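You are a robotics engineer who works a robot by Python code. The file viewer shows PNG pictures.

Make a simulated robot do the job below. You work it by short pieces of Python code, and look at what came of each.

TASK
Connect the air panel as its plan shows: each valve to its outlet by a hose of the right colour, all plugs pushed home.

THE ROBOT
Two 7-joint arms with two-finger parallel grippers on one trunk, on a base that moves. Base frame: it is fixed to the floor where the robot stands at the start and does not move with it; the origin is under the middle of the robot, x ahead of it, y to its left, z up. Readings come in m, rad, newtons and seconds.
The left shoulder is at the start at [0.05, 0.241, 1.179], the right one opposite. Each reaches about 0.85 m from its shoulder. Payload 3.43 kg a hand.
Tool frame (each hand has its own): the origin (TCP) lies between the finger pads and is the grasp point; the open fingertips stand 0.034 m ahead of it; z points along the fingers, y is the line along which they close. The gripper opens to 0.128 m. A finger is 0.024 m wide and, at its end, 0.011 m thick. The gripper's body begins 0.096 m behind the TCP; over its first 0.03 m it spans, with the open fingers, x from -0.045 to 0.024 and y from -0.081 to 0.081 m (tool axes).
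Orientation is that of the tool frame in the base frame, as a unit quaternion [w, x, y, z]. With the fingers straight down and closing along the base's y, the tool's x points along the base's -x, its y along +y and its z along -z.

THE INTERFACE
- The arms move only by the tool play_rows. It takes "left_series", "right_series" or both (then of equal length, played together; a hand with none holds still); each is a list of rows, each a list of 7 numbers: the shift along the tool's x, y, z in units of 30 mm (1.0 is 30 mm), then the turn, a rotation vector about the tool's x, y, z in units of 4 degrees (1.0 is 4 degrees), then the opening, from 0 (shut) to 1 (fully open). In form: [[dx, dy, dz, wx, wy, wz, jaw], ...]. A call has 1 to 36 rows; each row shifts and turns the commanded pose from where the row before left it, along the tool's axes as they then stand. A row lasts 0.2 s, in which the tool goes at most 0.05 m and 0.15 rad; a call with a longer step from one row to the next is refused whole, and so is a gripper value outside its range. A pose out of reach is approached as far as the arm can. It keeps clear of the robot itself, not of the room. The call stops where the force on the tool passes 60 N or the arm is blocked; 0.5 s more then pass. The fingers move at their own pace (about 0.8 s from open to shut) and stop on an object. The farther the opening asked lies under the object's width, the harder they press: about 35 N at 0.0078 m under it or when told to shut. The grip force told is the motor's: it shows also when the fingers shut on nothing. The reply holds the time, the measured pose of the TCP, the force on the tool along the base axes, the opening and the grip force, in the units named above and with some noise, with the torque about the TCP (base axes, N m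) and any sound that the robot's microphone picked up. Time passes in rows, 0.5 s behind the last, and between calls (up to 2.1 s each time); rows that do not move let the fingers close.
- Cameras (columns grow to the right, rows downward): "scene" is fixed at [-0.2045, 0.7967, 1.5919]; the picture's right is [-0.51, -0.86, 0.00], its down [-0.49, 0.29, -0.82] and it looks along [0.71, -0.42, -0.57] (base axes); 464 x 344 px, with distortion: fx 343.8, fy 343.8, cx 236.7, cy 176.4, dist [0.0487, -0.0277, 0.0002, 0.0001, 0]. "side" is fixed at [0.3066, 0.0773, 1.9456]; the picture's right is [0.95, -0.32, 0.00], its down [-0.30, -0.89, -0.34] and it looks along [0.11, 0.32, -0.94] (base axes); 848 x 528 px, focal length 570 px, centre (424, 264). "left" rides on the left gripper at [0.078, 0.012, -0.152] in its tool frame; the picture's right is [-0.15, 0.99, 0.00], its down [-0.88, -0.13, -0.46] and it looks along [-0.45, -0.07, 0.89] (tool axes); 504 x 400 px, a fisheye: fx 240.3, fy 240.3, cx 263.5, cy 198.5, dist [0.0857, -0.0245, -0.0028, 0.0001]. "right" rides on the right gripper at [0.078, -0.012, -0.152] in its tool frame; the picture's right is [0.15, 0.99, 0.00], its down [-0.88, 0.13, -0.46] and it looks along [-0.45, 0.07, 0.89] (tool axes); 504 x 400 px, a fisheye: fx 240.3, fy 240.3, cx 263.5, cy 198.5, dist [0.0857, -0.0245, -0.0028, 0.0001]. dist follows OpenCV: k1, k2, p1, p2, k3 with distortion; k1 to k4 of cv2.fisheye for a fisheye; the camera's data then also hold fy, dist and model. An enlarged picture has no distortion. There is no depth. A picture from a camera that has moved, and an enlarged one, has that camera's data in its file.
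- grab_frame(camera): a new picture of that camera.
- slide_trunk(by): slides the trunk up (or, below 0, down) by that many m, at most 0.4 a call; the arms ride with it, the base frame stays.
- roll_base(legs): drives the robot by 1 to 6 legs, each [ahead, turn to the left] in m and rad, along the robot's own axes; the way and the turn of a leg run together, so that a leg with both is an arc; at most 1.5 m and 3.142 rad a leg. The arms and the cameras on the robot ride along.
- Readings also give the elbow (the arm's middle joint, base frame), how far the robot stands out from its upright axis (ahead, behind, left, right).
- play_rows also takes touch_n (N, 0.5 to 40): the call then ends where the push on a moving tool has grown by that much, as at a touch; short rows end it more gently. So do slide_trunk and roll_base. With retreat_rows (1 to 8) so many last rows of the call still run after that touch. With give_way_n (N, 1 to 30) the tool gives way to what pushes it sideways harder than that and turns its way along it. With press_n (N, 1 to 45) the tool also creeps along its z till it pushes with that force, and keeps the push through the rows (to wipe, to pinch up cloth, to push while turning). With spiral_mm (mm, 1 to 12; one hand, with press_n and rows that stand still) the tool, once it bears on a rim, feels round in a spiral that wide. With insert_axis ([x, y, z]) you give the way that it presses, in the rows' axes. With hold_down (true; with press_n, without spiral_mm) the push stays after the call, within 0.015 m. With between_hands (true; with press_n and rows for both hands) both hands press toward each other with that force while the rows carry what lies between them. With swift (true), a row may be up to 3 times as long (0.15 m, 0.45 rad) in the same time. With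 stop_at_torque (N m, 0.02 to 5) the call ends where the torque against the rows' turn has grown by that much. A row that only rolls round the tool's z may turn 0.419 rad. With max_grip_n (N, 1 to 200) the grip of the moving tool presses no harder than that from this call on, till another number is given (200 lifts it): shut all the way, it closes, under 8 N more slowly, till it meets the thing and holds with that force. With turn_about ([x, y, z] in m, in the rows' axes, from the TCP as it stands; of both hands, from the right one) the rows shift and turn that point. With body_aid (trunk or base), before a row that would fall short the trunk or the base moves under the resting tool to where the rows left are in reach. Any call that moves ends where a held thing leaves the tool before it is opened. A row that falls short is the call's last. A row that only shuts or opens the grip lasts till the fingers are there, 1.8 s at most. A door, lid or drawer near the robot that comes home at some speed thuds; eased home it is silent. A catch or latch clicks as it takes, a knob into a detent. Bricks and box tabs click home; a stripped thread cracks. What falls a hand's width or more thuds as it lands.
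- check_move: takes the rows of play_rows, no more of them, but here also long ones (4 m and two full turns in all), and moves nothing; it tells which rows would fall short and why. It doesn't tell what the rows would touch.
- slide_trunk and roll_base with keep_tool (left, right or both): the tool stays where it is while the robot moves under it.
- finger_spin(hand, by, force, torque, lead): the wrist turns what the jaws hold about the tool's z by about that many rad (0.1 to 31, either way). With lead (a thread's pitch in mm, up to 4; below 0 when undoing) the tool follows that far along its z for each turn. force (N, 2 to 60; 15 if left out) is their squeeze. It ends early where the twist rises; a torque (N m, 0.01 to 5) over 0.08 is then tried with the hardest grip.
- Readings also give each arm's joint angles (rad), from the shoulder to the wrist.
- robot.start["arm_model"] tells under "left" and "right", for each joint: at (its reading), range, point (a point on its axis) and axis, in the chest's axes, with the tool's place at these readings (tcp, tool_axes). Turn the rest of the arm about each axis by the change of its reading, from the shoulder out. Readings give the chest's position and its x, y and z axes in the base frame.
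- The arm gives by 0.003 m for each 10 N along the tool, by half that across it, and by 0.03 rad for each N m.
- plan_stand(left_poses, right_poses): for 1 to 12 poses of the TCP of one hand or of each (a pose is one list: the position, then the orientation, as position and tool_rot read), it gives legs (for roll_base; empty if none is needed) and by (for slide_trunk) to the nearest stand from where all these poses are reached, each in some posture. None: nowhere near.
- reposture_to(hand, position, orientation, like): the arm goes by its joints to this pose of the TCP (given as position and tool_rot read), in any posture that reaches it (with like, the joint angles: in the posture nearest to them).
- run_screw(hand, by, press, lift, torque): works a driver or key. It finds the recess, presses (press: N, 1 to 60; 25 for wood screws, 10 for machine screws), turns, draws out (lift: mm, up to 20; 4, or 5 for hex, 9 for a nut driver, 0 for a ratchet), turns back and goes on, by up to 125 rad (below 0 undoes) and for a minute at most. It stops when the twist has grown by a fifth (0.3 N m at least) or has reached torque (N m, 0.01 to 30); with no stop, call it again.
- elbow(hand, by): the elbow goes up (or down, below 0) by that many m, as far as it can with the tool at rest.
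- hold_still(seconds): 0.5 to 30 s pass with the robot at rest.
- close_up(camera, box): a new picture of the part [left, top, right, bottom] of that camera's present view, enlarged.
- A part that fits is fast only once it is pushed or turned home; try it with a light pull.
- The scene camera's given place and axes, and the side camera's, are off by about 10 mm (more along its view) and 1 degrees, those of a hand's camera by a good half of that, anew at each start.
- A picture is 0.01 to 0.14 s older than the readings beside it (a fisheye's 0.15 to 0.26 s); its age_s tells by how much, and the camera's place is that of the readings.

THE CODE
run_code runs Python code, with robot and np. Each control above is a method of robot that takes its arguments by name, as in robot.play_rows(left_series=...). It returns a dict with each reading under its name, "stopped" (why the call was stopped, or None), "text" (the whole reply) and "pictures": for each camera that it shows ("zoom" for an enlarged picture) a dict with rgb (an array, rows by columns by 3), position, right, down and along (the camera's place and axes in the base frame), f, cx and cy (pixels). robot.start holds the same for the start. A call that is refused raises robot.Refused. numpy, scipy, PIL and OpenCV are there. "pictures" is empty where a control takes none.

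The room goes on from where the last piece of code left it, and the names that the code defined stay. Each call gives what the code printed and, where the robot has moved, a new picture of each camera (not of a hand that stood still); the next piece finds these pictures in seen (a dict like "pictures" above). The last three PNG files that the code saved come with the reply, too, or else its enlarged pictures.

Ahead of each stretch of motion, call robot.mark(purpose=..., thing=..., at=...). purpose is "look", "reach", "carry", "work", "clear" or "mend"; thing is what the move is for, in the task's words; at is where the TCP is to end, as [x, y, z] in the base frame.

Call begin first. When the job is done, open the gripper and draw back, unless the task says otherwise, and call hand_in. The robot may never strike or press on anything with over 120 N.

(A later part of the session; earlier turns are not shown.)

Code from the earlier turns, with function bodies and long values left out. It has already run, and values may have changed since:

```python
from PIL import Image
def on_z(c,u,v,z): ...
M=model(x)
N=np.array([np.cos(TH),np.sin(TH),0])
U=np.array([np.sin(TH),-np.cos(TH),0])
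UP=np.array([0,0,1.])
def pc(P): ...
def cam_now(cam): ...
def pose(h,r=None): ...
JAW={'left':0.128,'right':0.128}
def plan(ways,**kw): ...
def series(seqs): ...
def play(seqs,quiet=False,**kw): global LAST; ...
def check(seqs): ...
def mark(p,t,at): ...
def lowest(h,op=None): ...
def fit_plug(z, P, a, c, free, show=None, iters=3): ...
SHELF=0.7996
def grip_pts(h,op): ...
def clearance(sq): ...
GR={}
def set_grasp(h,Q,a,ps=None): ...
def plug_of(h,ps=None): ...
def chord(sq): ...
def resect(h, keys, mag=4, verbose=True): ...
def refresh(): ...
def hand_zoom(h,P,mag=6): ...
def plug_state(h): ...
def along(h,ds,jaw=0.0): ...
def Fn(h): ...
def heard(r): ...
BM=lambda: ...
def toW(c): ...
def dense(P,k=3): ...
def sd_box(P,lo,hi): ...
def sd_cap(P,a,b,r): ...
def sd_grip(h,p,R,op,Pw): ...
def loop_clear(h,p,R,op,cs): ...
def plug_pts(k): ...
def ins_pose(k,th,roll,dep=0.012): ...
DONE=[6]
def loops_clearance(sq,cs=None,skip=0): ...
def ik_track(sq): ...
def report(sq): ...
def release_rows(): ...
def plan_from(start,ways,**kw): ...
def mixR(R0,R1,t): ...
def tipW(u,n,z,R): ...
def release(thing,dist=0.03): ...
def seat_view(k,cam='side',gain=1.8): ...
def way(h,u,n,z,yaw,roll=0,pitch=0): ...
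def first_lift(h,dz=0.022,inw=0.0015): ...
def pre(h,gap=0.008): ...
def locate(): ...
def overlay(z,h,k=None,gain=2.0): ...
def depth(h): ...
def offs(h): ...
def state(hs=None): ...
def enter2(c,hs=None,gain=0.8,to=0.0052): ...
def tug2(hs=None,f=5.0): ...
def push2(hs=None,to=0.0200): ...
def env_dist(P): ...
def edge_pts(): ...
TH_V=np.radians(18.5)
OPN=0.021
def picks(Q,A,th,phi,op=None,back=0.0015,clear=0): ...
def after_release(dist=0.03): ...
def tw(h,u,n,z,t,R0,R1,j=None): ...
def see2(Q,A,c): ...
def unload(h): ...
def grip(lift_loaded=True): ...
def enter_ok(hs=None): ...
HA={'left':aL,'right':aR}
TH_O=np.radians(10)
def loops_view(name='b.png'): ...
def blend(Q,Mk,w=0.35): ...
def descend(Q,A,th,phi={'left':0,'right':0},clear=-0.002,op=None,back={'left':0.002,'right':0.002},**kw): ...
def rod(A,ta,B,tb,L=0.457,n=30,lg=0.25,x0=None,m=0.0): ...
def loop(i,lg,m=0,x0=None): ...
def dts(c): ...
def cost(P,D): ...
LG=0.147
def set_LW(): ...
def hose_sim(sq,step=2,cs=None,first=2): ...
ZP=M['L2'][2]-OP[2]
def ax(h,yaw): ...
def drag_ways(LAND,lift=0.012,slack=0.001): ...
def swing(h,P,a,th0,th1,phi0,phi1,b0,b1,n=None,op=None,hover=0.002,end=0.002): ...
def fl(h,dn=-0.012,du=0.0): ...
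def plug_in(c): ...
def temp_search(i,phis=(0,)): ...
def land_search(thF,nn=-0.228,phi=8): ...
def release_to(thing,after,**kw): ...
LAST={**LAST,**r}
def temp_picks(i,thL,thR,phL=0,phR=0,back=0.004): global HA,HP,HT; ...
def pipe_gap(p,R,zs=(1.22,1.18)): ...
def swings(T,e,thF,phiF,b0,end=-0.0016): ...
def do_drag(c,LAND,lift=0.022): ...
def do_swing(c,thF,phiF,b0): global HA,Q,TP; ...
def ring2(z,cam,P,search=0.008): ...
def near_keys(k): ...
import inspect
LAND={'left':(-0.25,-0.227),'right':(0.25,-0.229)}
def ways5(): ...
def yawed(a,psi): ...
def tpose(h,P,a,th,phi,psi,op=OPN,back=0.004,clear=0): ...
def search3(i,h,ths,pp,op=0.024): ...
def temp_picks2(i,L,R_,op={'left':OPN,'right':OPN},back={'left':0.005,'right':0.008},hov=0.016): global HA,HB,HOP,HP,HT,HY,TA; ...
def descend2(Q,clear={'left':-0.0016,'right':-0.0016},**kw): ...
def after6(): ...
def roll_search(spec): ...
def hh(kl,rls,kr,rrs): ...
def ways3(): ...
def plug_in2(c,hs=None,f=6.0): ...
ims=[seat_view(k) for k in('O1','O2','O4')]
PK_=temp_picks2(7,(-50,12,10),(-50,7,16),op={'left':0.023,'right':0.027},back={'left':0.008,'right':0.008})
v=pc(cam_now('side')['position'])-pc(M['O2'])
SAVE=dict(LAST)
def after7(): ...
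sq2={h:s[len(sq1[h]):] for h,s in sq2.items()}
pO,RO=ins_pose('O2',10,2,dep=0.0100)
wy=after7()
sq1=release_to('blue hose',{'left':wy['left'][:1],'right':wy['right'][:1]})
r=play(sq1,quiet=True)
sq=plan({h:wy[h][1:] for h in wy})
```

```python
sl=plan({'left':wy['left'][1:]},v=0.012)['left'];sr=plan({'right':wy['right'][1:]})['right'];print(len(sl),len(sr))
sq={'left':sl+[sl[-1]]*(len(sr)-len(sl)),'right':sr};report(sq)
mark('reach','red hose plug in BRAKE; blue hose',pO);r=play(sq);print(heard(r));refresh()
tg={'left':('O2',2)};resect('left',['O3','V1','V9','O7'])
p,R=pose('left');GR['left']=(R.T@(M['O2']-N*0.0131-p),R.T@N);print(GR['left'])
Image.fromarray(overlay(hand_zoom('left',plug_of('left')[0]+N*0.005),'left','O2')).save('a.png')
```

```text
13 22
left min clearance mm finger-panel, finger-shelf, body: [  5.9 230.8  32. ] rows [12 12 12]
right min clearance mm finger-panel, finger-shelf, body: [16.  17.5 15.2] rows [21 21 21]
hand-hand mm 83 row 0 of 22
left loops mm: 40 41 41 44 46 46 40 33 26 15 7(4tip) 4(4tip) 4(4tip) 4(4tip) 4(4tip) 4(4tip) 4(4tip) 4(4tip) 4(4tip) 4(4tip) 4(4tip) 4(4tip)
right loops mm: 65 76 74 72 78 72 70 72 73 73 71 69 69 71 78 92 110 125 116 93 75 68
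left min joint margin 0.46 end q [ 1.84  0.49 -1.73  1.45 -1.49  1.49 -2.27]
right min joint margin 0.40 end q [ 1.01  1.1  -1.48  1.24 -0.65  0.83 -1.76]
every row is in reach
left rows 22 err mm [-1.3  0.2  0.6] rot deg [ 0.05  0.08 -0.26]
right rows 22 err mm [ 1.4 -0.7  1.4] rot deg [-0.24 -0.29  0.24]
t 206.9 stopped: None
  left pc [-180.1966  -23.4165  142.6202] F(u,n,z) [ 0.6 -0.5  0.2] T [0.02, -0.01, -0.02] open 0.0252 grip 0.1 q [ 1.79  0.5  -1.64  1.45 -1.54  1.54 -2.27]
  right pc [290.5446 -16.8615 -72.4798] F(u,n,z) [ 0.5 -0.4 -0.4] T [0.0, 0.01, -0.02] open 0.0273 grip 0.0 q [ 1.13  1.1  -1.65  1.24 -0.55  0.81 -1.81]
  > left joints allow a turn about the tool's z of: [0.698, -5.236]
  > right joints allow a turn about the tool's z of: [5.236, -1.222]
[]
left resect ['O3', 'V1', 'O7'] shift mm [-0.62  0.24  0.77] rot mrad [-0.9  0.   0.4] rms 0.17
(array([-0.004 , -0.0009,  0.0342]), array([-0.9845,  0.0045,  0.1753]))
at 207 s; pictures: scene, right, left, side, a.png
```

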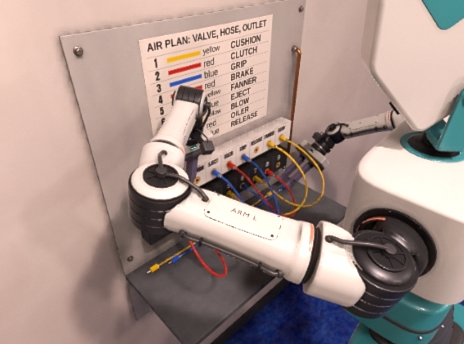

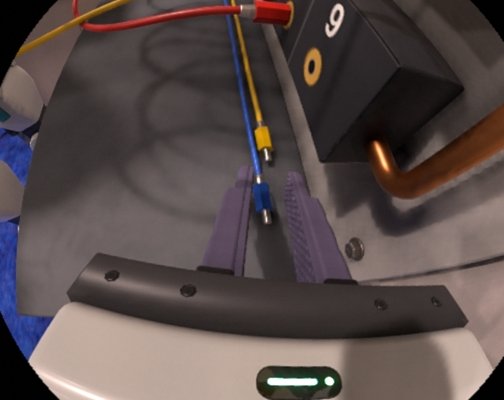

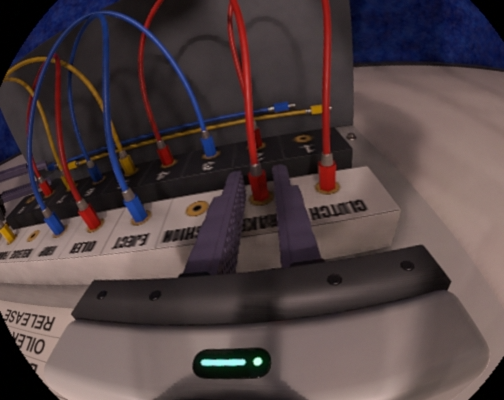

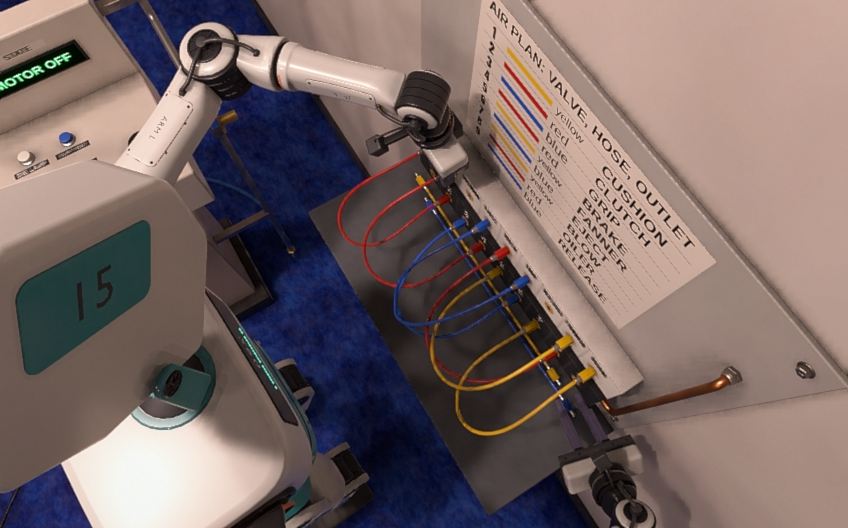

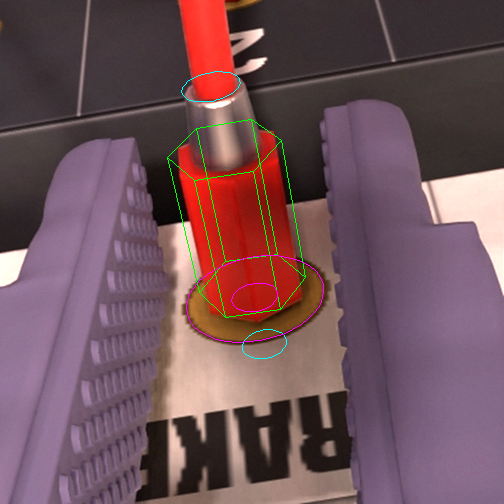

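```python
p,R=pose('left');p1=p+R@np.array([0,-0.0009,0.0022])
mark('work','red hose plug into BRAKE',p1+N*0.001)
rows=[(p1,R,0.019),(p1,R,0.0),(p1,R,0.0)]
r=play({'left':rows},quiet=True);print(r['stopped'],heard(r),LAST['left_opening'],np.round(Fn('left'),1))
resect('left',['O3','V1','O7'],verbose=False);p,R=pose('left');GR['left']=(R.T@(M['O2']-N*0.0131-p),R.T@N);print(GR['left'])
if 0.011<LAST['left_opening']<0.016:
    r=play({'left':along('left',np.arange(1,6)/5*0.011)},touch_n=20,quiet=True);print(r['stopped'],heard(r),np.round(Fn('left'),1))
    resect('left',['O3','V1','O7'],verbose=False);plug_state('left')
Image.fromarray(overlay(hand_zoom('left',plug_of('left')[0]+N*0.005),'left','O2')).save('a.png')
seat=seat_view('O2','right');Image.fromarray(seat).save('b.png')
```

```text
None [] 0.0128 [0.5 0.4 0.4]
(array([-0.0037, -0.    ,  0.0321]), array([-0.9843,  0.004 ,  0.1764]))
None [] [ -1.8 -19.1   3.4]
left O2 off u 0.1 z 0.3  tip depth 12.9 axis [ 0.002  1.    -0.026]
Traceback (most recent call last):
  File "code130", line 10, in <module>
    seat=seat_view('O2','right');Image.fromarray(seat).save('b.png')
  File "code50", line 3, in seat_view
    z=adj(zoom_pt(cam,cam_now(cam),M[k]-N*0.012,6),CAL[cam]) if cam not in CT else hand_zoom(cam,M[k]-N*0.012,5)
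                                                                                   ~~~~~~~~~^^^^^^^^^^^^^^^^^^^^
  File "code36", line 37, in hand_zoom
    def hand_zoom(h,P,mag=6): return adj(cam_of(zoom_pt(h,cam_now(h),P,mag),h),CAL[h])
                                         ~~~~~~^^^^^^^^^^^^^^^^^^^^^^^^^^^^^^^
  File "code30", line 4, in cam_of
    p,R=pose(h);c=dict(z);c['position']=p+R@CT[h][0];c['right'],c['down'],c['along']=CT[h][1]@R.T;return c
                  ~~~~^^^
TypeError: 'NoneType' object is not iterable
at 209 s; pictures: scene, left, side, a.png
```

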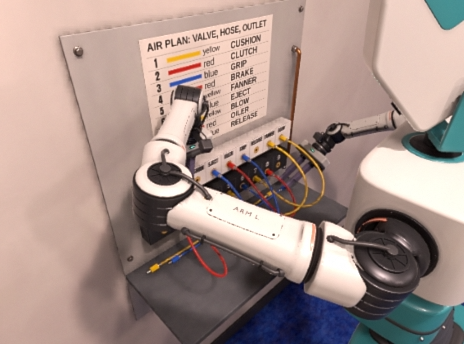

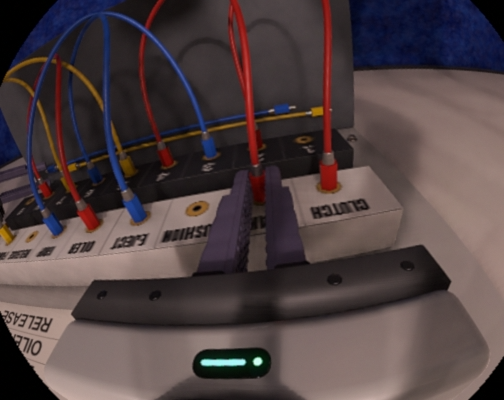

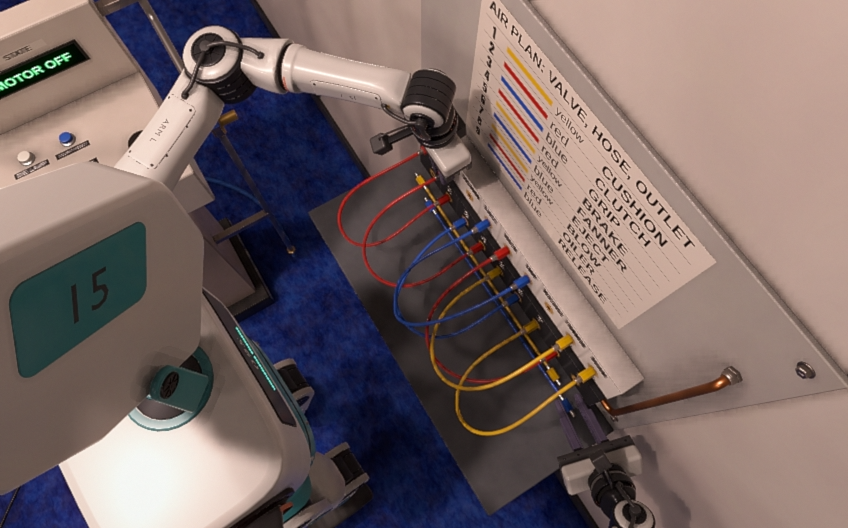

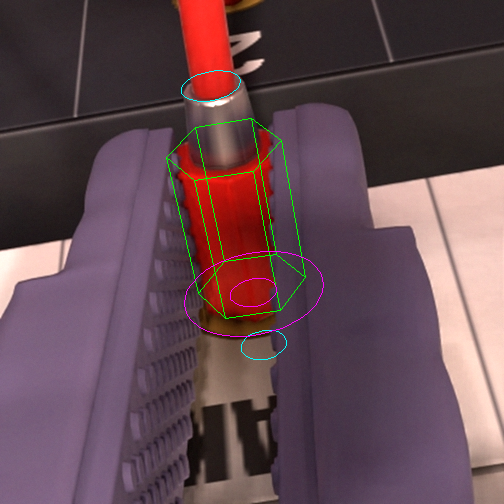

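```python
p,R=pose('left');LAST['left_position']=p+N*0.0098
st={'left':[(p+N*0.003,R,0.0),(p,R,0.0),(p,R,OPN)]}
sq1=plan_from(st,{'left':[(p-R[:,2]*0.02,R,OPN),(p-R[:,2]*0.045-N*0.01-U*0.005,R,OPN)]})
print(np.round(series(sq1)['left_series'],2))
mark('clear','red hose',sq1['left'][-1][0]);r=play(sq1,quiet=True);refresh();print(r['stopped'],heard(r),np.round(Fn('left'),1))
(p0,R0),(p1,R1,j)=pose('left'),PK_['left']
wl=[tw('left',-0.27,-0.08,0.165,0.4,R0,R1),tw('left',-0.322,-0.08,0.06,0.8,R0,R1),tw('left',-0.315,-0.06,-0.045,1,R0,R1),tw('left',-0.258,-0.022,-0.085,1,R0,R1,j),PK_['left']]
sq=plan({'left':wl});report(sq);print([pipe_gap(*s[:2]) for s in sq['left']])
```

```text
[[ 0.22 -0.   -0.03  0.    0.    0.    0.  ]
 [ 0.1  -0.   -0.02  0.    0.    0.    0.  ]
 [ 0.    0.    0.    0.    0.    0.    0.16]
 [-0.02 -0.01 -0.2   0.    0.    0.    0.16]
 [ 0.04  0.02 -0.61  0.    0.    0.    0.16]
 [ 0.22  0.11 -0.56  0.    0.    0.    0.16]
 [ 0.09  0.04 -0.18  0.    0.    0.    0.16]]
None [] [0.8 0.7 0. ]
left min clearance mm finger-panel, finger-shelf, body: [ 6.8 17.5 16.9] rows [21 21 21]
hand-hand mm 460 row 21 of 22
left loops mm: 35 40 44 47 50 54 58 61 58 53 48 50 58 69 81 96 114 105 78 51 31 24
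left min joint margin 0.41 end q [ 1.04  0.83 -1.41  1.14 -0.83  0.88 -1.76]
every row is in reach
[207, 192, 173, 155, 138, 123, 113, 104, 98, 92, 86, 79, 73, 69, 67, 65, 67, 78, 95, 112, 125, 128]
at 211 s; pictures: scene, left, side
```

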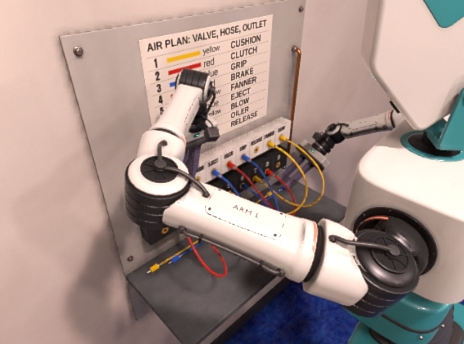

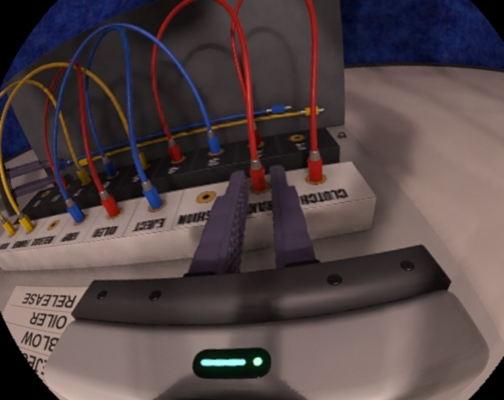

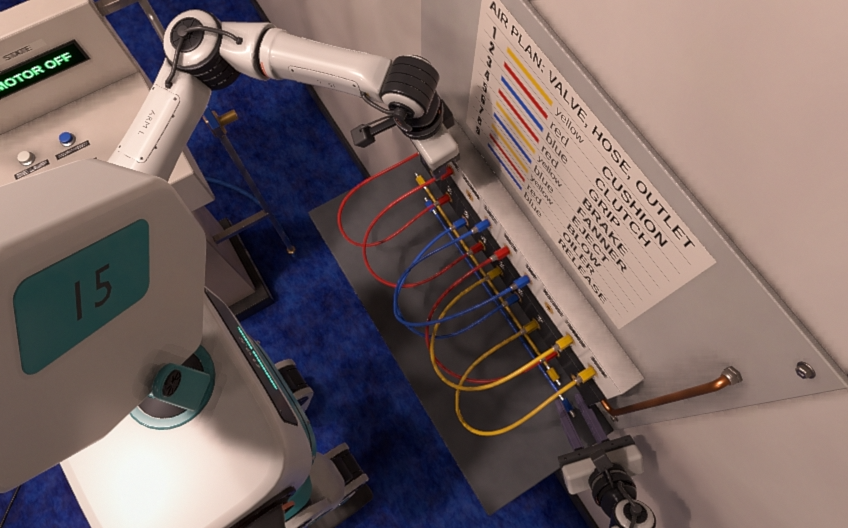

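```python
wl=[tw('left',-0.262,-0.07,0.16,0.3,R0,R1),tw('left',-0.305,-0.066,0.07,0.6,R0,R1),tw('left',-0.298,-0.056,-0.035,0.85,R0,R1),tw('left',-0.252,-0.026,-0.084,0.98,R0,R1,j),PK_['left']]
sq=plan({'left':wl});report(sq);print([pipe_gap(*s[:2]) for s in sq['left']])
def envs(sq,h):
    o=[]
    for p,R,j in sq[h]:
        f,b=grip_pts(h,max(j,0.015));o.append('%d/%d'%(env_dist(f@R.T+p)[:3].min()*1000,env_dist(b@R.T+p).min()*1000))
    print(h,'env',' '.join(o))
envs(sq,'left')
```

```text
left min clearance mm finger-panel, finger-shelf, body: [ 6.8 17.5 16.9] rows [18 18 18]
hand-hand mm 460 row 18 of 19
left loops mm: 35 39 43 46 49 52 48 38 33 40 52 66 81 100 93 71 47 30 24
left min joint margin 0.41 end q [ 1.03  0.83 -1.39  1.14 -0.84  0.89 -1.76]
every row is in reach
[206, 189, 168, 148, 133, 122, 110, 101, 96, 91, 88, 86, 85, 83, 85, 94, 109, 123, 128]
left env 25/51 31/54 40/58 46/61 49/63 50/62 48/56 46/51 44/47 44/45 44/43 41/43 39/43 37/45 36/45 26/40 15/30 9/21 6/16
at 211 s; pictures: scene, side
```

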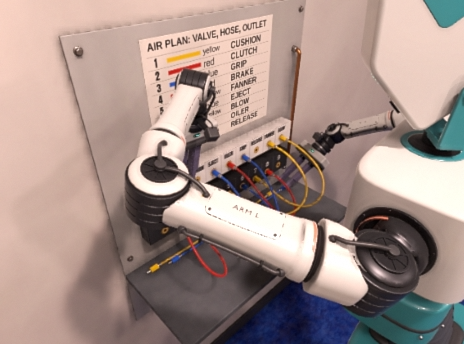

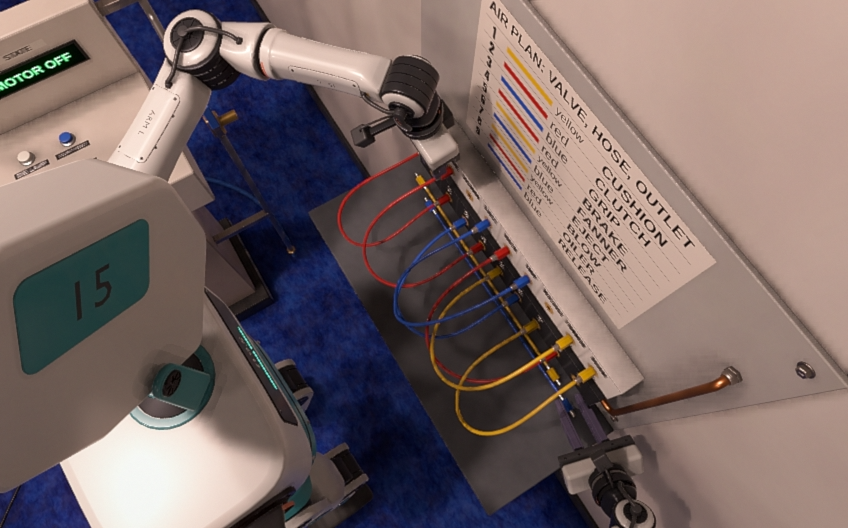

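```python
wl[-1]=(PK_['left'][0]-UP*0.003,)+PK_['left'][1:]
sq=plan({'left':wl});envs(sq,'left')
mark('reach','blue hose',wl[-1][0]);r=play(sq);print(heard(r));refresh()
Q=see2({'left':M['L7'],'right':M['R7']},TA,'blue')
Image.fromarray(np.vstack([seat_view(k) for k in('O1','O2','V3','O6')])).save('b.png')
```

```text
left env 25/51 32/54 40/58 46/61 49/63 50/62 48/56 46/51 44/47 44/44 44/43 41/43 39/43 37/45 36/45 25/39 14/30 9/21 7/16
left rows 19 err mm [ 0.4 -0.1 -1.4] rot deg [-0.35 -0.06 -0.06]
t 215.8 stopped: None
  left pc [-244.5056  -20.69    -77.0798] F(u,n,z) [ 1.  -0.6  0.2] T [0.01, 0.01, -0.01] open 0.0279 grip 0.1 q [ 1.11  0.83 -1.54  1.14 -0.72  0.84 -1.81]
  right pc [289.8223 -17.3067 -71.3798] F(u,n,z) [-0.8  0.5 -0.5] T [0.0, -0.03, 0.03] open 0.0273 grip 0.0 q [ 1.13  1.1  -1.65  1.24 -0.54  0.81 -1.81]
  > left joints allow a turn about the tool's z of: [1.222, -5.411]
[]
left plug moved by [1.2 0.  0. ] score 0.093
right plug moved by [-0.2 -0.5  0. ] score 0.107
at 216 s; pictures: scene, left, side, a.png, b.png
```

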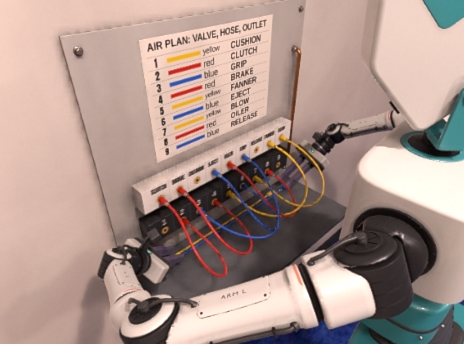

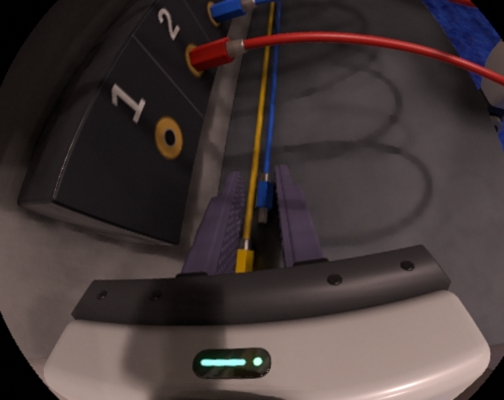

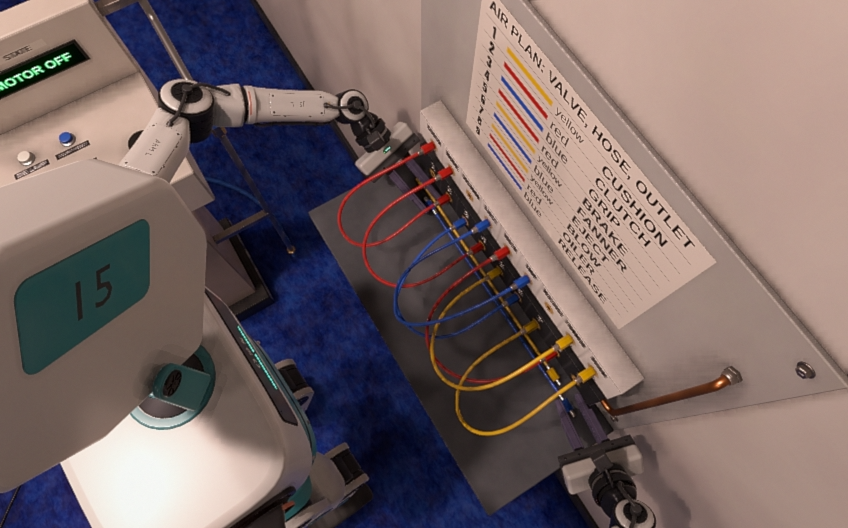

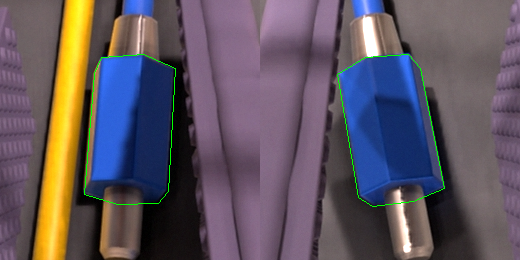

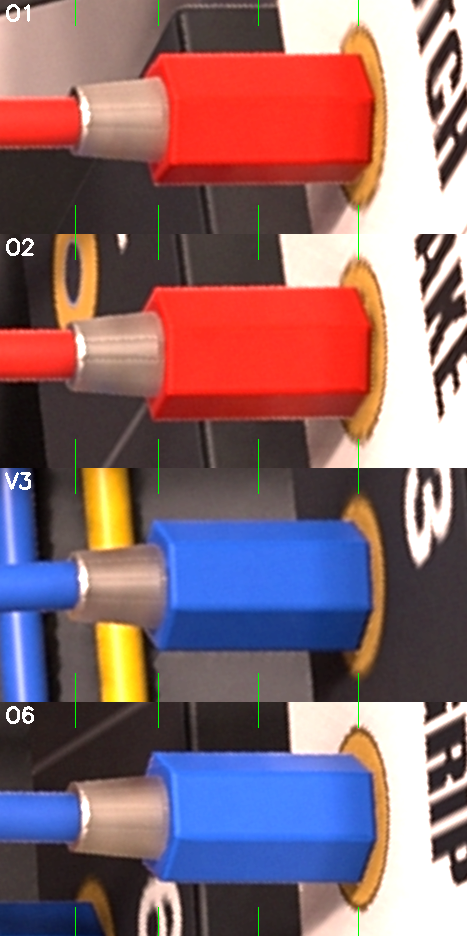

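```python
HOP['left']=0.021;JAW['left']=0.021
mark('reach','blue hose',Q['left'])
descend2(Q,clear={'left':-0.0014,'right':-0.0022})
print(LAST['left_opening'],LAST['right_opening'])
Q=see2(Q,TA,'blue')
for h in Q: set_grasp(h,Q[h],HA[h])
ways,T,e=drag_ways(LAND,lift=0.016);sq=plan(ways,v=0.026,w=0.1);report(sq);chord(sq);print([pipe_gap(*s[:2]) for s in sq['left']]);envs(sq,'left');envs(sq,'right')
```

```text
left lowest mm over shelf 0.8 F [-0.6 -0.5  0.2]
right lowest mm over shelf -1.1 F [ 2.  -2.4  7.6]
None []
0.0214 0.0276
left plug moved by [-0.4 -1.8  0. ] score 0.109
right plug moved by [ 0.7 -0.1  0. ] score 0.106
left plug in tool mm [-10.7432   0.2169  32.2728] axis [-0.6422 -0.0015 -0.768 ] lean -50.09994511273156
right plug in tool mm [-7.6559 -0.384  30.6734] axis [-0.6363 -0.0042 -0.7691] lean -50.396413384516386
left min clearance mm finger-panel, finger-shelf, body: [19.   4.2 17.5] rows [ 0 10  0]
right min clearance mm finger-panel, finger-shelf, body: [29.4  3.3 18. ] rows [ 0 10  0]
hand-hand mm 461 row 1 of 11
left loops mm: 28 18 13 18 27 36 46 60 65 68 72
right loops mm: 72 68 66 66 70 72 75 81 90 93 96
left min joint margin 0.73 end q [ 0.68  1.33 -1.32  1.77 -0.79  0.78 -1.99]
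right min joint margin 0.68 end q [ 0.64  1.49 -1.41  1.83 -0.6   0.71 -2.08]
every row is in reach
slack mm [-5, -5, -4, -2, -1, 0, 1, 1, 1, 1, 1]
[130, 111, 100, 94, 91, 90, 90, 90, 91, 93, 93]
left env 18/17 31/20 53/34 75/55 98/73 121/73 145/73 170/72 194/70 211/66 215/61
right env 29/18 37/26 51/36 72/53 95/73 118/75 142/74 167/72 192/69 209/65 213/59
at 218 s; pictures: scene, right, left, side, a.png
```

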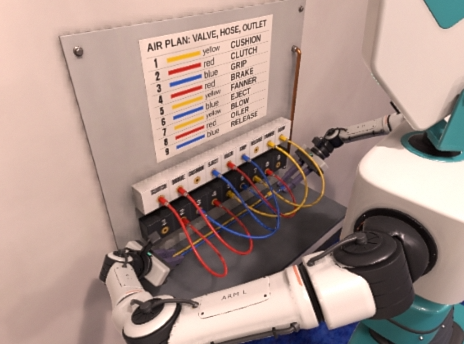

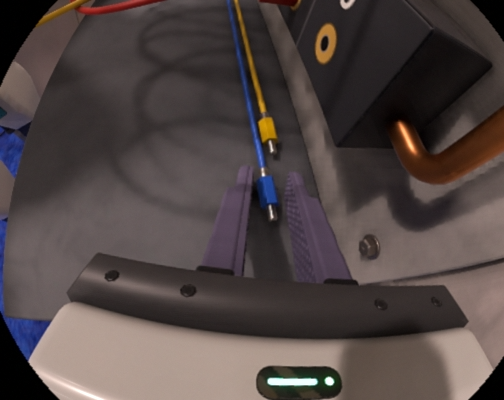

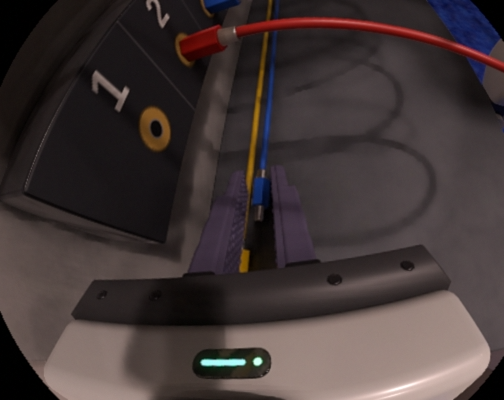

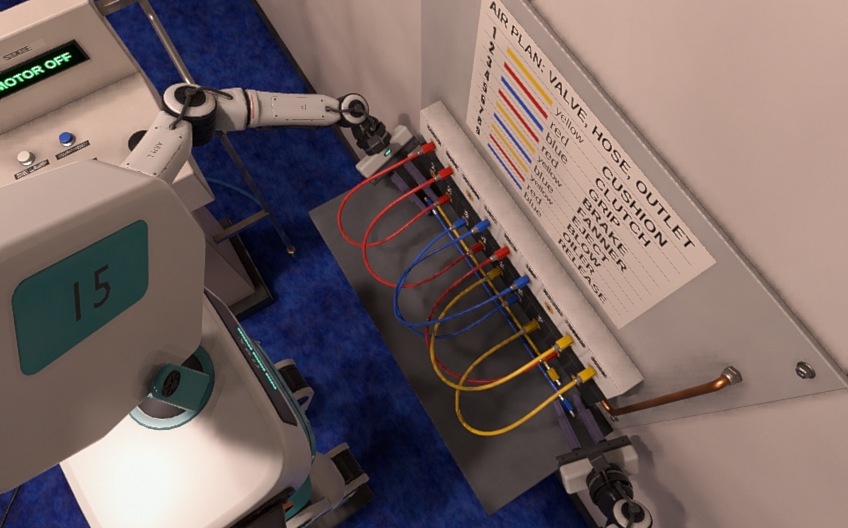

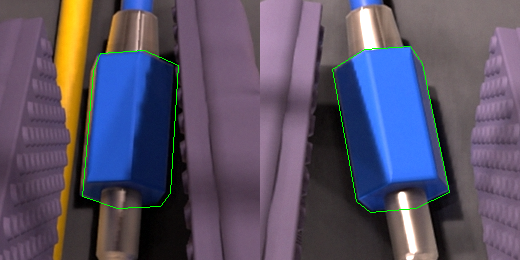

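```python
mark('reach','blue hose',pose('left')[0])
(pl,Rl),(pr,Rr)=pose('left'),pose('right');pl2=pl-UP*0.0022;pr2=pr+UP*0.0016
r=play({'left':[(pl2,Rl,0.021),(pl2,Rl,0.0),(pl2,Rl,0.0)],'right':[(pr2,Rr,JAW['right']),(pr2,Rr,0.0),(pr2,Rr,0.0)]},quiet=True);refresh()
print(r['stopped'],heard(r),[(LAST[h+'_opening'],np.round(Fn(h),1),round((lowest(h)-SHELF)*1000,1)) for h in('left','right')])
Q=see2(Q,HA,'blue')
for h in Q: set_grasp(h,Q[h],HA[h])
Image.fromarray(np.hstack([overlay(hand_zoom(h,plug_of(h)[0],4),h) for h in('left','right')])).save('b.png')
```

```text
None [] [(0.0127, array([1.2, 0.6, 2.7]), np.float64(0.6)), (0.0128, array([-0.2, -1.5,  3. ]), np.float64(-0.6))]
left plug moved by [-0.4  0.2  0. ] score 0.063
right plug moved by [-4.2 -0.6  0. ] score 0.057
left plug in tool mm [-10.0584   0.2736  31.2811] axis [-0.6424 -0.0013 -0.7679] lean -50.08389448457443
right plug in tool mm [-4.7587 -0.5461 33.612 ] axis [-0.6384 -0.0014 -0.7674] lean -50.244500454451774
at 219 s; pictures: scene, right, left, side, a.png, b.png
```

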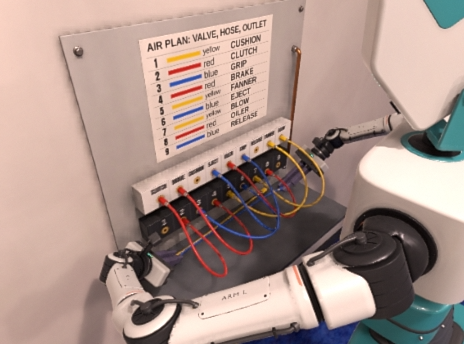

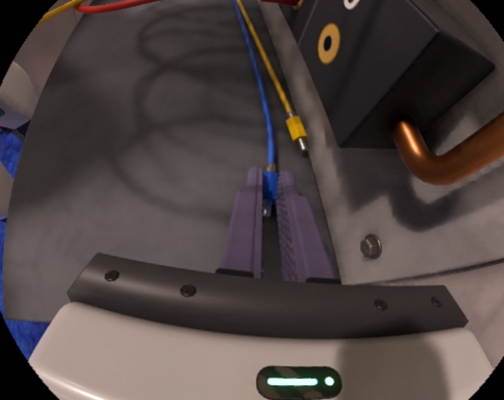

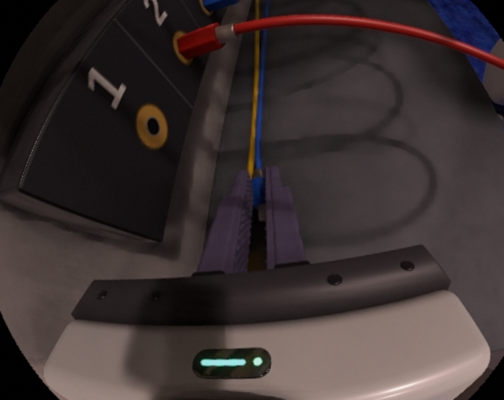

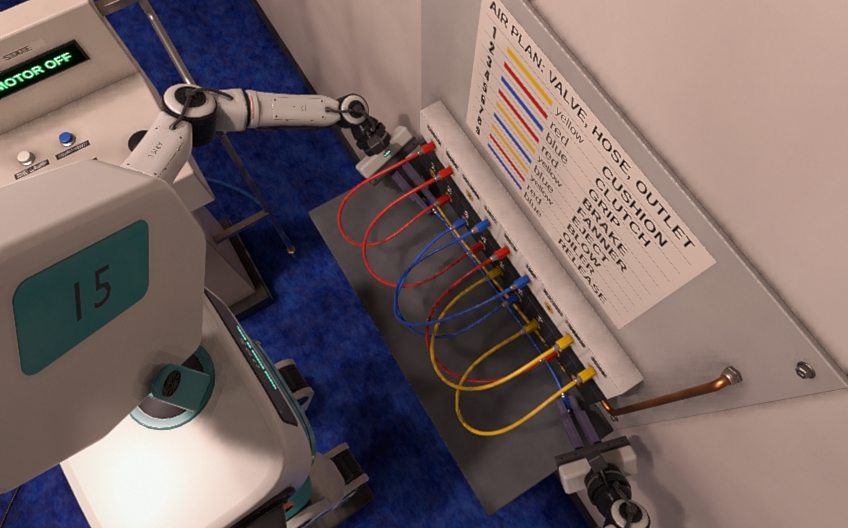

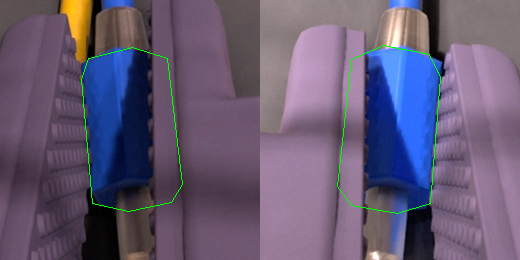

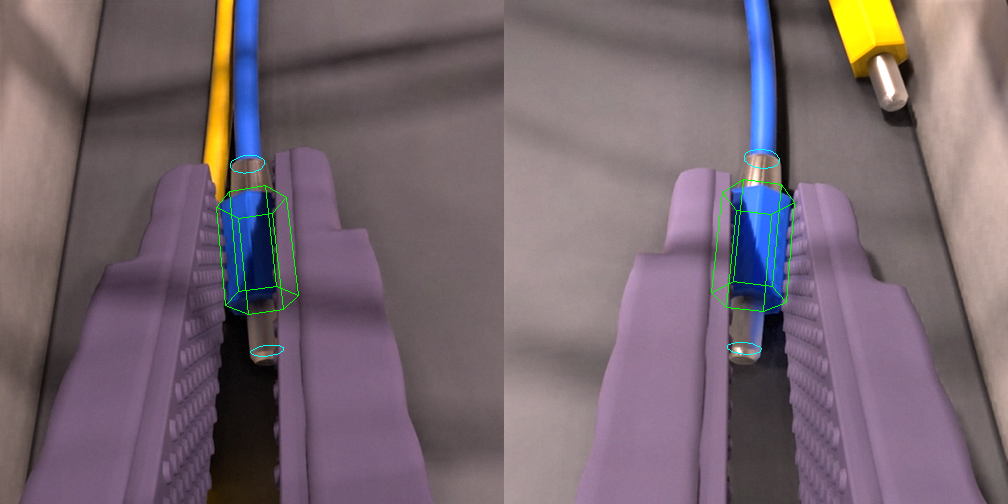

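```python
ways,T,e=drag_ways(LAND,lift=0.016,slack=0.0);sq=plan(ways,v=0.026,w=0.1);chord(sq)
z8=hand_zoom('right',M['R8']+N*0.015,3);Image.fromarray(z8['rgb']).save('b.png')
P8,s8=fit_plug(z8,M['R8']+N*0.015,U,'yellow',[U,N],None);print(pc(P8),s8)
print(LG)
```

```text
slack mm [-1, -1, 0, 1, 3, 4, 4, 4, 4, 4, 4]
[ 0.2112  0.023  -0.1164] 0.026394075
0.147
at 219 s; pictures: b.png
```

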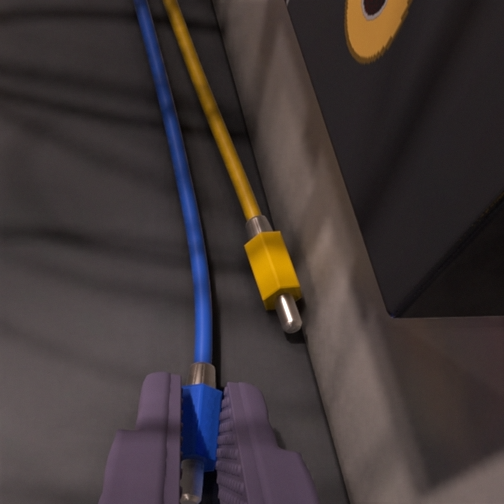

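```python
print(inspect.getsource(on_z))
for nm,uv,zz in(('hex',(273,272),0.007),('tip',(292,327),0.007),('boot',(255,217),0.007),('hose',(225,152),0.006),('hose',(172,5),0.004),('wall',(213,0),0),('wall',(305,345),0),('wall',(345,500),0),('blue',(200,260),0.005),('blue',(143,5),0.004)):
    print(nm,np.round(pc(on_z(z8,np.array(uv,float),SHELF+zz)).ravel()*1000,1))
```

```text
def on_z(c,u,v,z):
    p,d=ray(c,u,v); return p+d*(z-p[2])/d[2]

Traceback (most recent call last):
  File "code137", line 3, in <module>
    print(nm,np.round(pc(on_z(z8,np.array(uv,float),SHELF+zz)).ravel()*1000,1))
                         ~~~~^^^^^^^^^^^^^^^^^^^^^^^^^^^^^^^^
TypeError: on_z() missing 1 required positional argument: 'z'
at 219 s; pictures: none, as the robot has not moved
```

```python
for nm,uv,zz in(('hex',(273,272),0.007),('tip',(292,327),0.007),('boot',(255,217),0.007),('hose',(225,152),0.006),('hose',(172,5),0.004),('wall',(213,0),0),('wall',(305,345),0),('wall',(345,500),0),('blue',(200,260),0.005),('blue',(143,5),0.004)):
    print(nm,np.round(pc(on_z(z8,*uv,SHELF+zz)).ravel()*1000,1))
```

```text
hex [ 209.3   31.9 -116.7]
tip [ 232.7   33.6 -116.7]
boot [ 184.3   30.4 -116.7]
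hose [ 151.7   25.4 -117.7]
hose [  66.2   18.8 -119.7]
wall [  53.3   41.6 -123.7]
wall [ 236.1   40.9 -123.7]
wall [ 295.5   40.2 -123.7]
blue [ 202.6    5.6 -118.7]
blue [  68.5    5.4 -119.7]
at 219 s; pictures: none, as the robot has not moved
```

```python
M['R8']=toW([0.2093,0.0319,ZP]) if abs(pc(toW([0.2093,0.0319,ZP]))[2]+0.1164)<0.002 else None
print(pc(M['R8']))
ways,T,e=drag_ways(LAND,lift=0.016,slack=-0.002);sq=plan(ways,v=0.026,w=0.1);chord(sq)
mark('carry','blue hose, out from under the loops',sq['left'][-1][0]);r=play(sq,quiet=True);refresh();print(r['stopped'],heard(r),LAST['left_elbow'])
for h in HA: print(h,'lowest %.1f'%((lowest(h)-SHELF)*1000),pc(plug_of(h)[0]),np.round(Fn(h),1),LAST[h+'_opening'])
Image.fromarray(np.hstack([overlay(hand_zoom(h,plug_of(h)[0],4),h) for h in('left','right')])).save('a.png')
```

```text
[ 0.2093  0.0319 -0.1164]
slack mm [-1, -1, 0, 1, 2, 3, 3, 3, 2, 2, 2]
None [] [-0.0511, 0.778, 1.1618]
left lowest 1.3 [-0.2484 -0.2269 -0.1156] [1.1 0.7 4.2] 0.0127
right lowest -0.1 [ 0.2468 -0.2279 -0.116 ] [ 0.2 -0.7  0.9] 0.0128
at 222 s; pictures: scene, right, left, side, a.png
```

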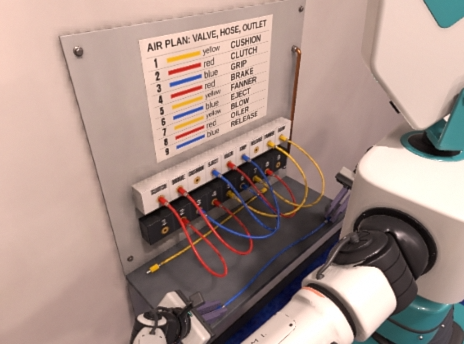

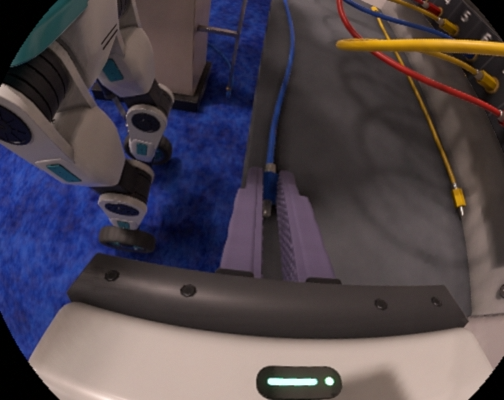

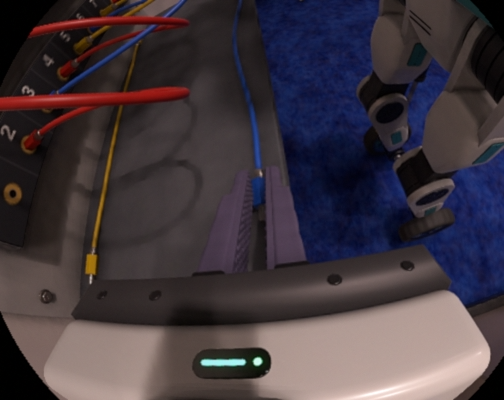

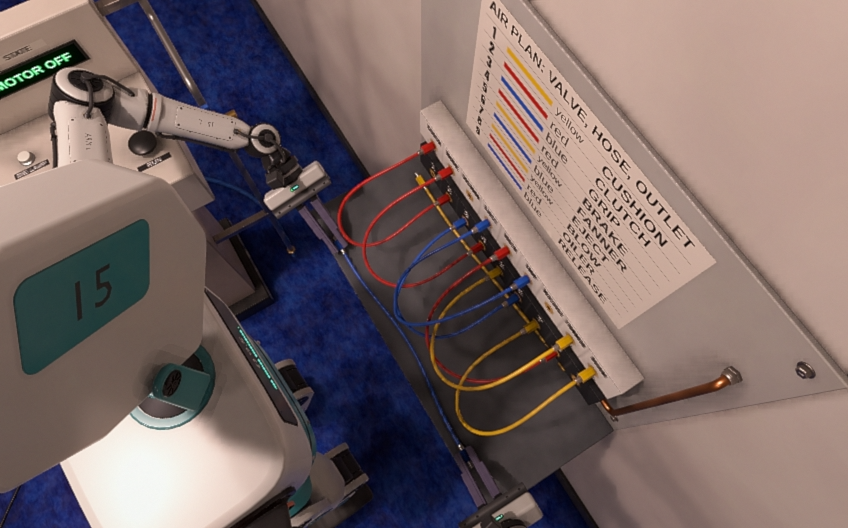

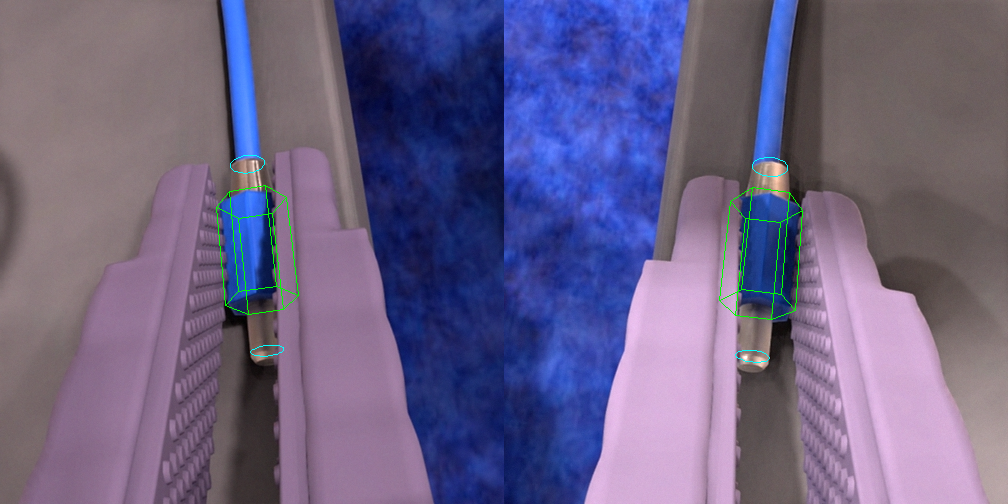

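```python
thF={'left':TH_O,'right':TH_V}
do_swing('blue',thF,{'left':7,'right':7},{'left':0.010,'right':0.006})
```

```text
None []
left lowest -0.0 [ 0.1 -0.   2.4]
right lowest 0.2 [ 0.6 -1.   3.8]
left plug moved by [-1.  -0.8  0. ] score 0.083
right plug moved by [1.7 0.1 0. ] score 0.073
left plug in tool mm [-1.8868  1.9407 31.4353] axis [-0.984   0.0006  0.1784] lean 10.278181813763165
right plug in tool mm [-2.9518 -0.7098 34.3793] axis [-0.9456  0.0053  0.3252] lean 18.97650519243847
at 225 s; pictures: scene, right, left, side, a.png
```

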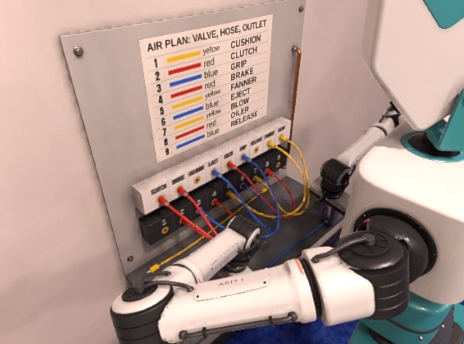

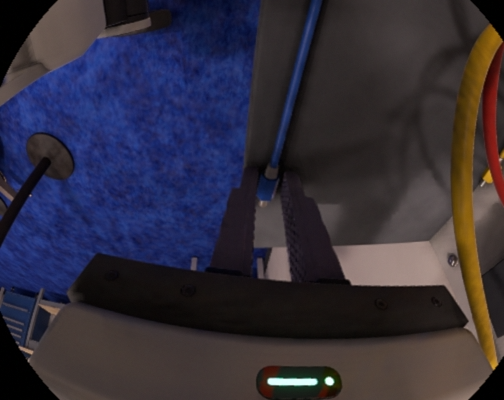

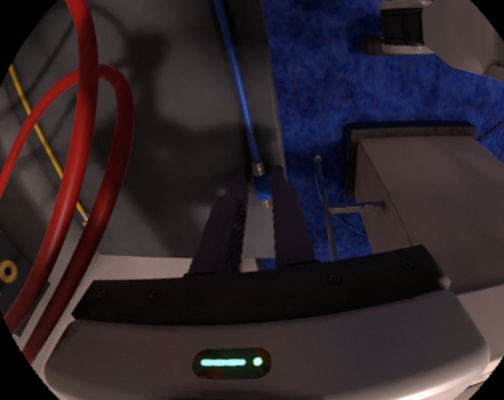

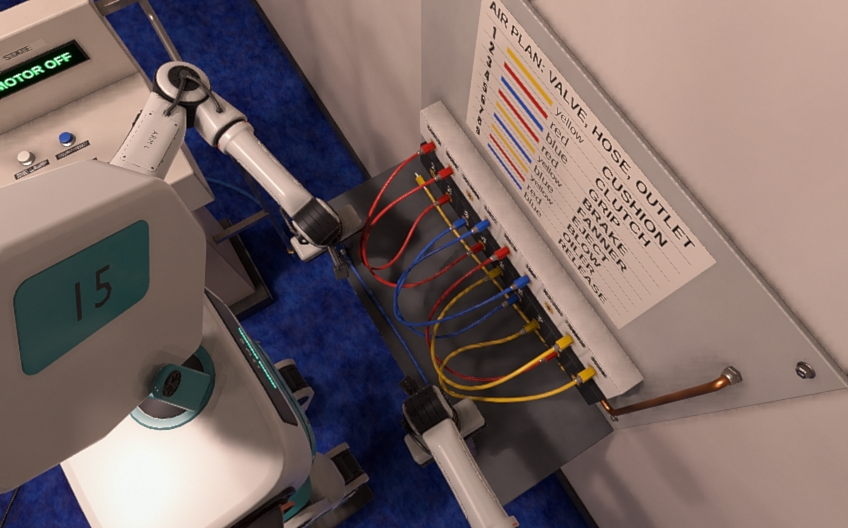

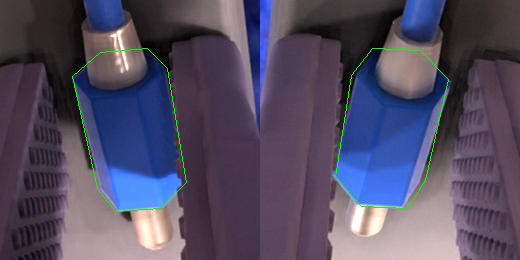

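```python
for h in Q: set_grasp(h,Q[h]+HA[h]*0.0012-UP*0.0005,HA[h])
roll_search((('left','O7',range(-25,1,5)),('right','V9',range(14,35,4))));hh('O7',(-20,-15,-10,-5),'V9',(18,22,26,30))
```

```text
left plug in tool mm [-2.9789  2.0013 32.1379] axis [-0.984   0.0006  0.1784] lean 10.278181813763165
right plug in tool mm [-3.9257 -0.7674 35.2386] axis [-0.9456  0.0053  0.3252] lean 18.97650519243847
left O7 -25 ['27(3finger) open 24 env 23', '25(3finger) open 22 env 2']
left O7 -20 ['30(3tip) open 27 env 23', '29(3finger) open 26 env 2']
left O7 -15 ['31(3tip) open 28 env 23', '31(3tip) open 28 env 2']
left O7 -10 ['32(3tip) open 29 env 23', '32(3tip) open 29 env 2']
left O7 -5 ['33(3tip) open 30 env 23', '33(3tip) open 30 env 2']
left O7 0 ['33(3tip) open 30 env 23', '33(5tip) open 30 env 2']
right V9 14 ['-6(7finger) open -8 env 25', '-3(7finger) open -6 env 4']
right V9 18 ['0(7finger) open -2 env 25', '3(7finger) open 0 env 4']
right V9 22 ['6(7finger) open 3 env 25', '10(7finger) open 7 env 4']
right V9 26 ['13(7finger) open 10 env 25', '17(7body) open 14 env 4']
right V9 30 ['19(7finger) open 16 env 25', '20(7body) open 20 env 4']
right V9 34 ['25(7finger) open 23 env 25', '23(7body) open 23 env 4']
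-20 [84, 94, 103, 113]
-15 [82, 91, 101, 111]
-10 [78, 88, 98, 107]
-5 [67, 81, 94, 104]
at 225 s; pictures: none, as the robot has not moved
```

```python
tg={'left':('O7',-8),'right':('V9',24)}
def ways9():
    return {'left':[fl('left'),way('left',-0.246,-0.25,-0.045,10,-4),way('left',-0.205,-0.237,0.07,30,8),way('left',-0.085,-0.165,0.155,58,4),way('left',0.075,-0.095,0.172,84,-5),way('left',0.117,-0.056,0.127,90,-8),pre('left')],
      'right':[fl('right'),way('right',0.247,-0.25,-0.065,10,5),way('right',0.268,-0.238,0.015,30,2),way('right',0.298,-0.175,0.055,58,10),way('right',0.287,-0.10,0.04,84,20),way('right',0.252,-0.056,0.012,90,24),pre('right')]}
sq=plan(ways9());print(len(sq['left']));report(sq);chord(sq);hose_sim(sq,2)
print([pipe_gap(*s[:2]) for s in sq['left']]);envs(sq,'right')
```

```text
20
left min clearance mm finger-panel, finger-shelf, body: [23.9  8.2 50.7] rows [19  0 19]
right min clearance mm finger-panel, finger-shelf, body: [25.8 10.3 34.9] rows [19  0 19]
hand-hand mm 91 row 19 of 20
left loops mm: -4(2body) 8 12 9 8 29 43 50 69 77 70 69 72 70 68 65 50 39 33 33
right loops mm: -3(7body) 11 25 25 24 29 32 31 30 29 27 23 21 20 21 21 19 13 10 10
left min joint margin 0.18 end q [ 1.8  -0.22 -1.67  0.94 -1.4   1.38 -2.04]
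right min joint margin -1.00 end q [ 1.37  1.24 -1.52  1.86 -1.57  0.93 -2.42]
right hand would fall short: row 7, 8, 9, 10, 11 (row 7: joint 4 at its end (1 is at the shoulder); short by 0.021 m and 0.105 rad; another posture of the arm reaches the last pose; with body_aid the robot looks for a place from which the rows are in reach)
slack mm [2, 5, 5, 4, 2, 0, -2, -3, -3, -1, 5, 17, 30, 43, 54, 63, 81, 109, 125, 128]
2: low 26 front -266 near C2 63 [ -6 -46 -43]
4: low 84 front -284 near C2 43 [ 17 -39   9]
6: low 133 front -295 near C7 53 [ 27 -46  -2]
8: low 160 front -295 near C7 50 [ 34 -37   6]
10: low 172 front -293 near C7 46 [ 35 -28  10]
12: low 168 front -295 near C7 35 [ 32 -16   4]
14: low 160 front -288 near C7 31 [ 28 -13  -6]
16: low 139 front -264 near C7 26 [ 20 -14  -9]
18: low 103 front -237 near C7 19 [  4 -14 -14]
19: low 99 front -230 near C7 16 [  2 -11 -13]
[114, 107, 102, 104, 117, 135, 157, 183, 212, 244, 273, 300, 326, 350, 374, 398, 412, 418, 426, 430]
right env 216/128 224/149 229/168 228/192 226/197 222/195 217/195 207/192 194/188 180/184 165/178 151/171 137/160 124/146 109/130 93/111 71/85 53/62 33/42 25/34
at 225 s; pictures: scene, side
```

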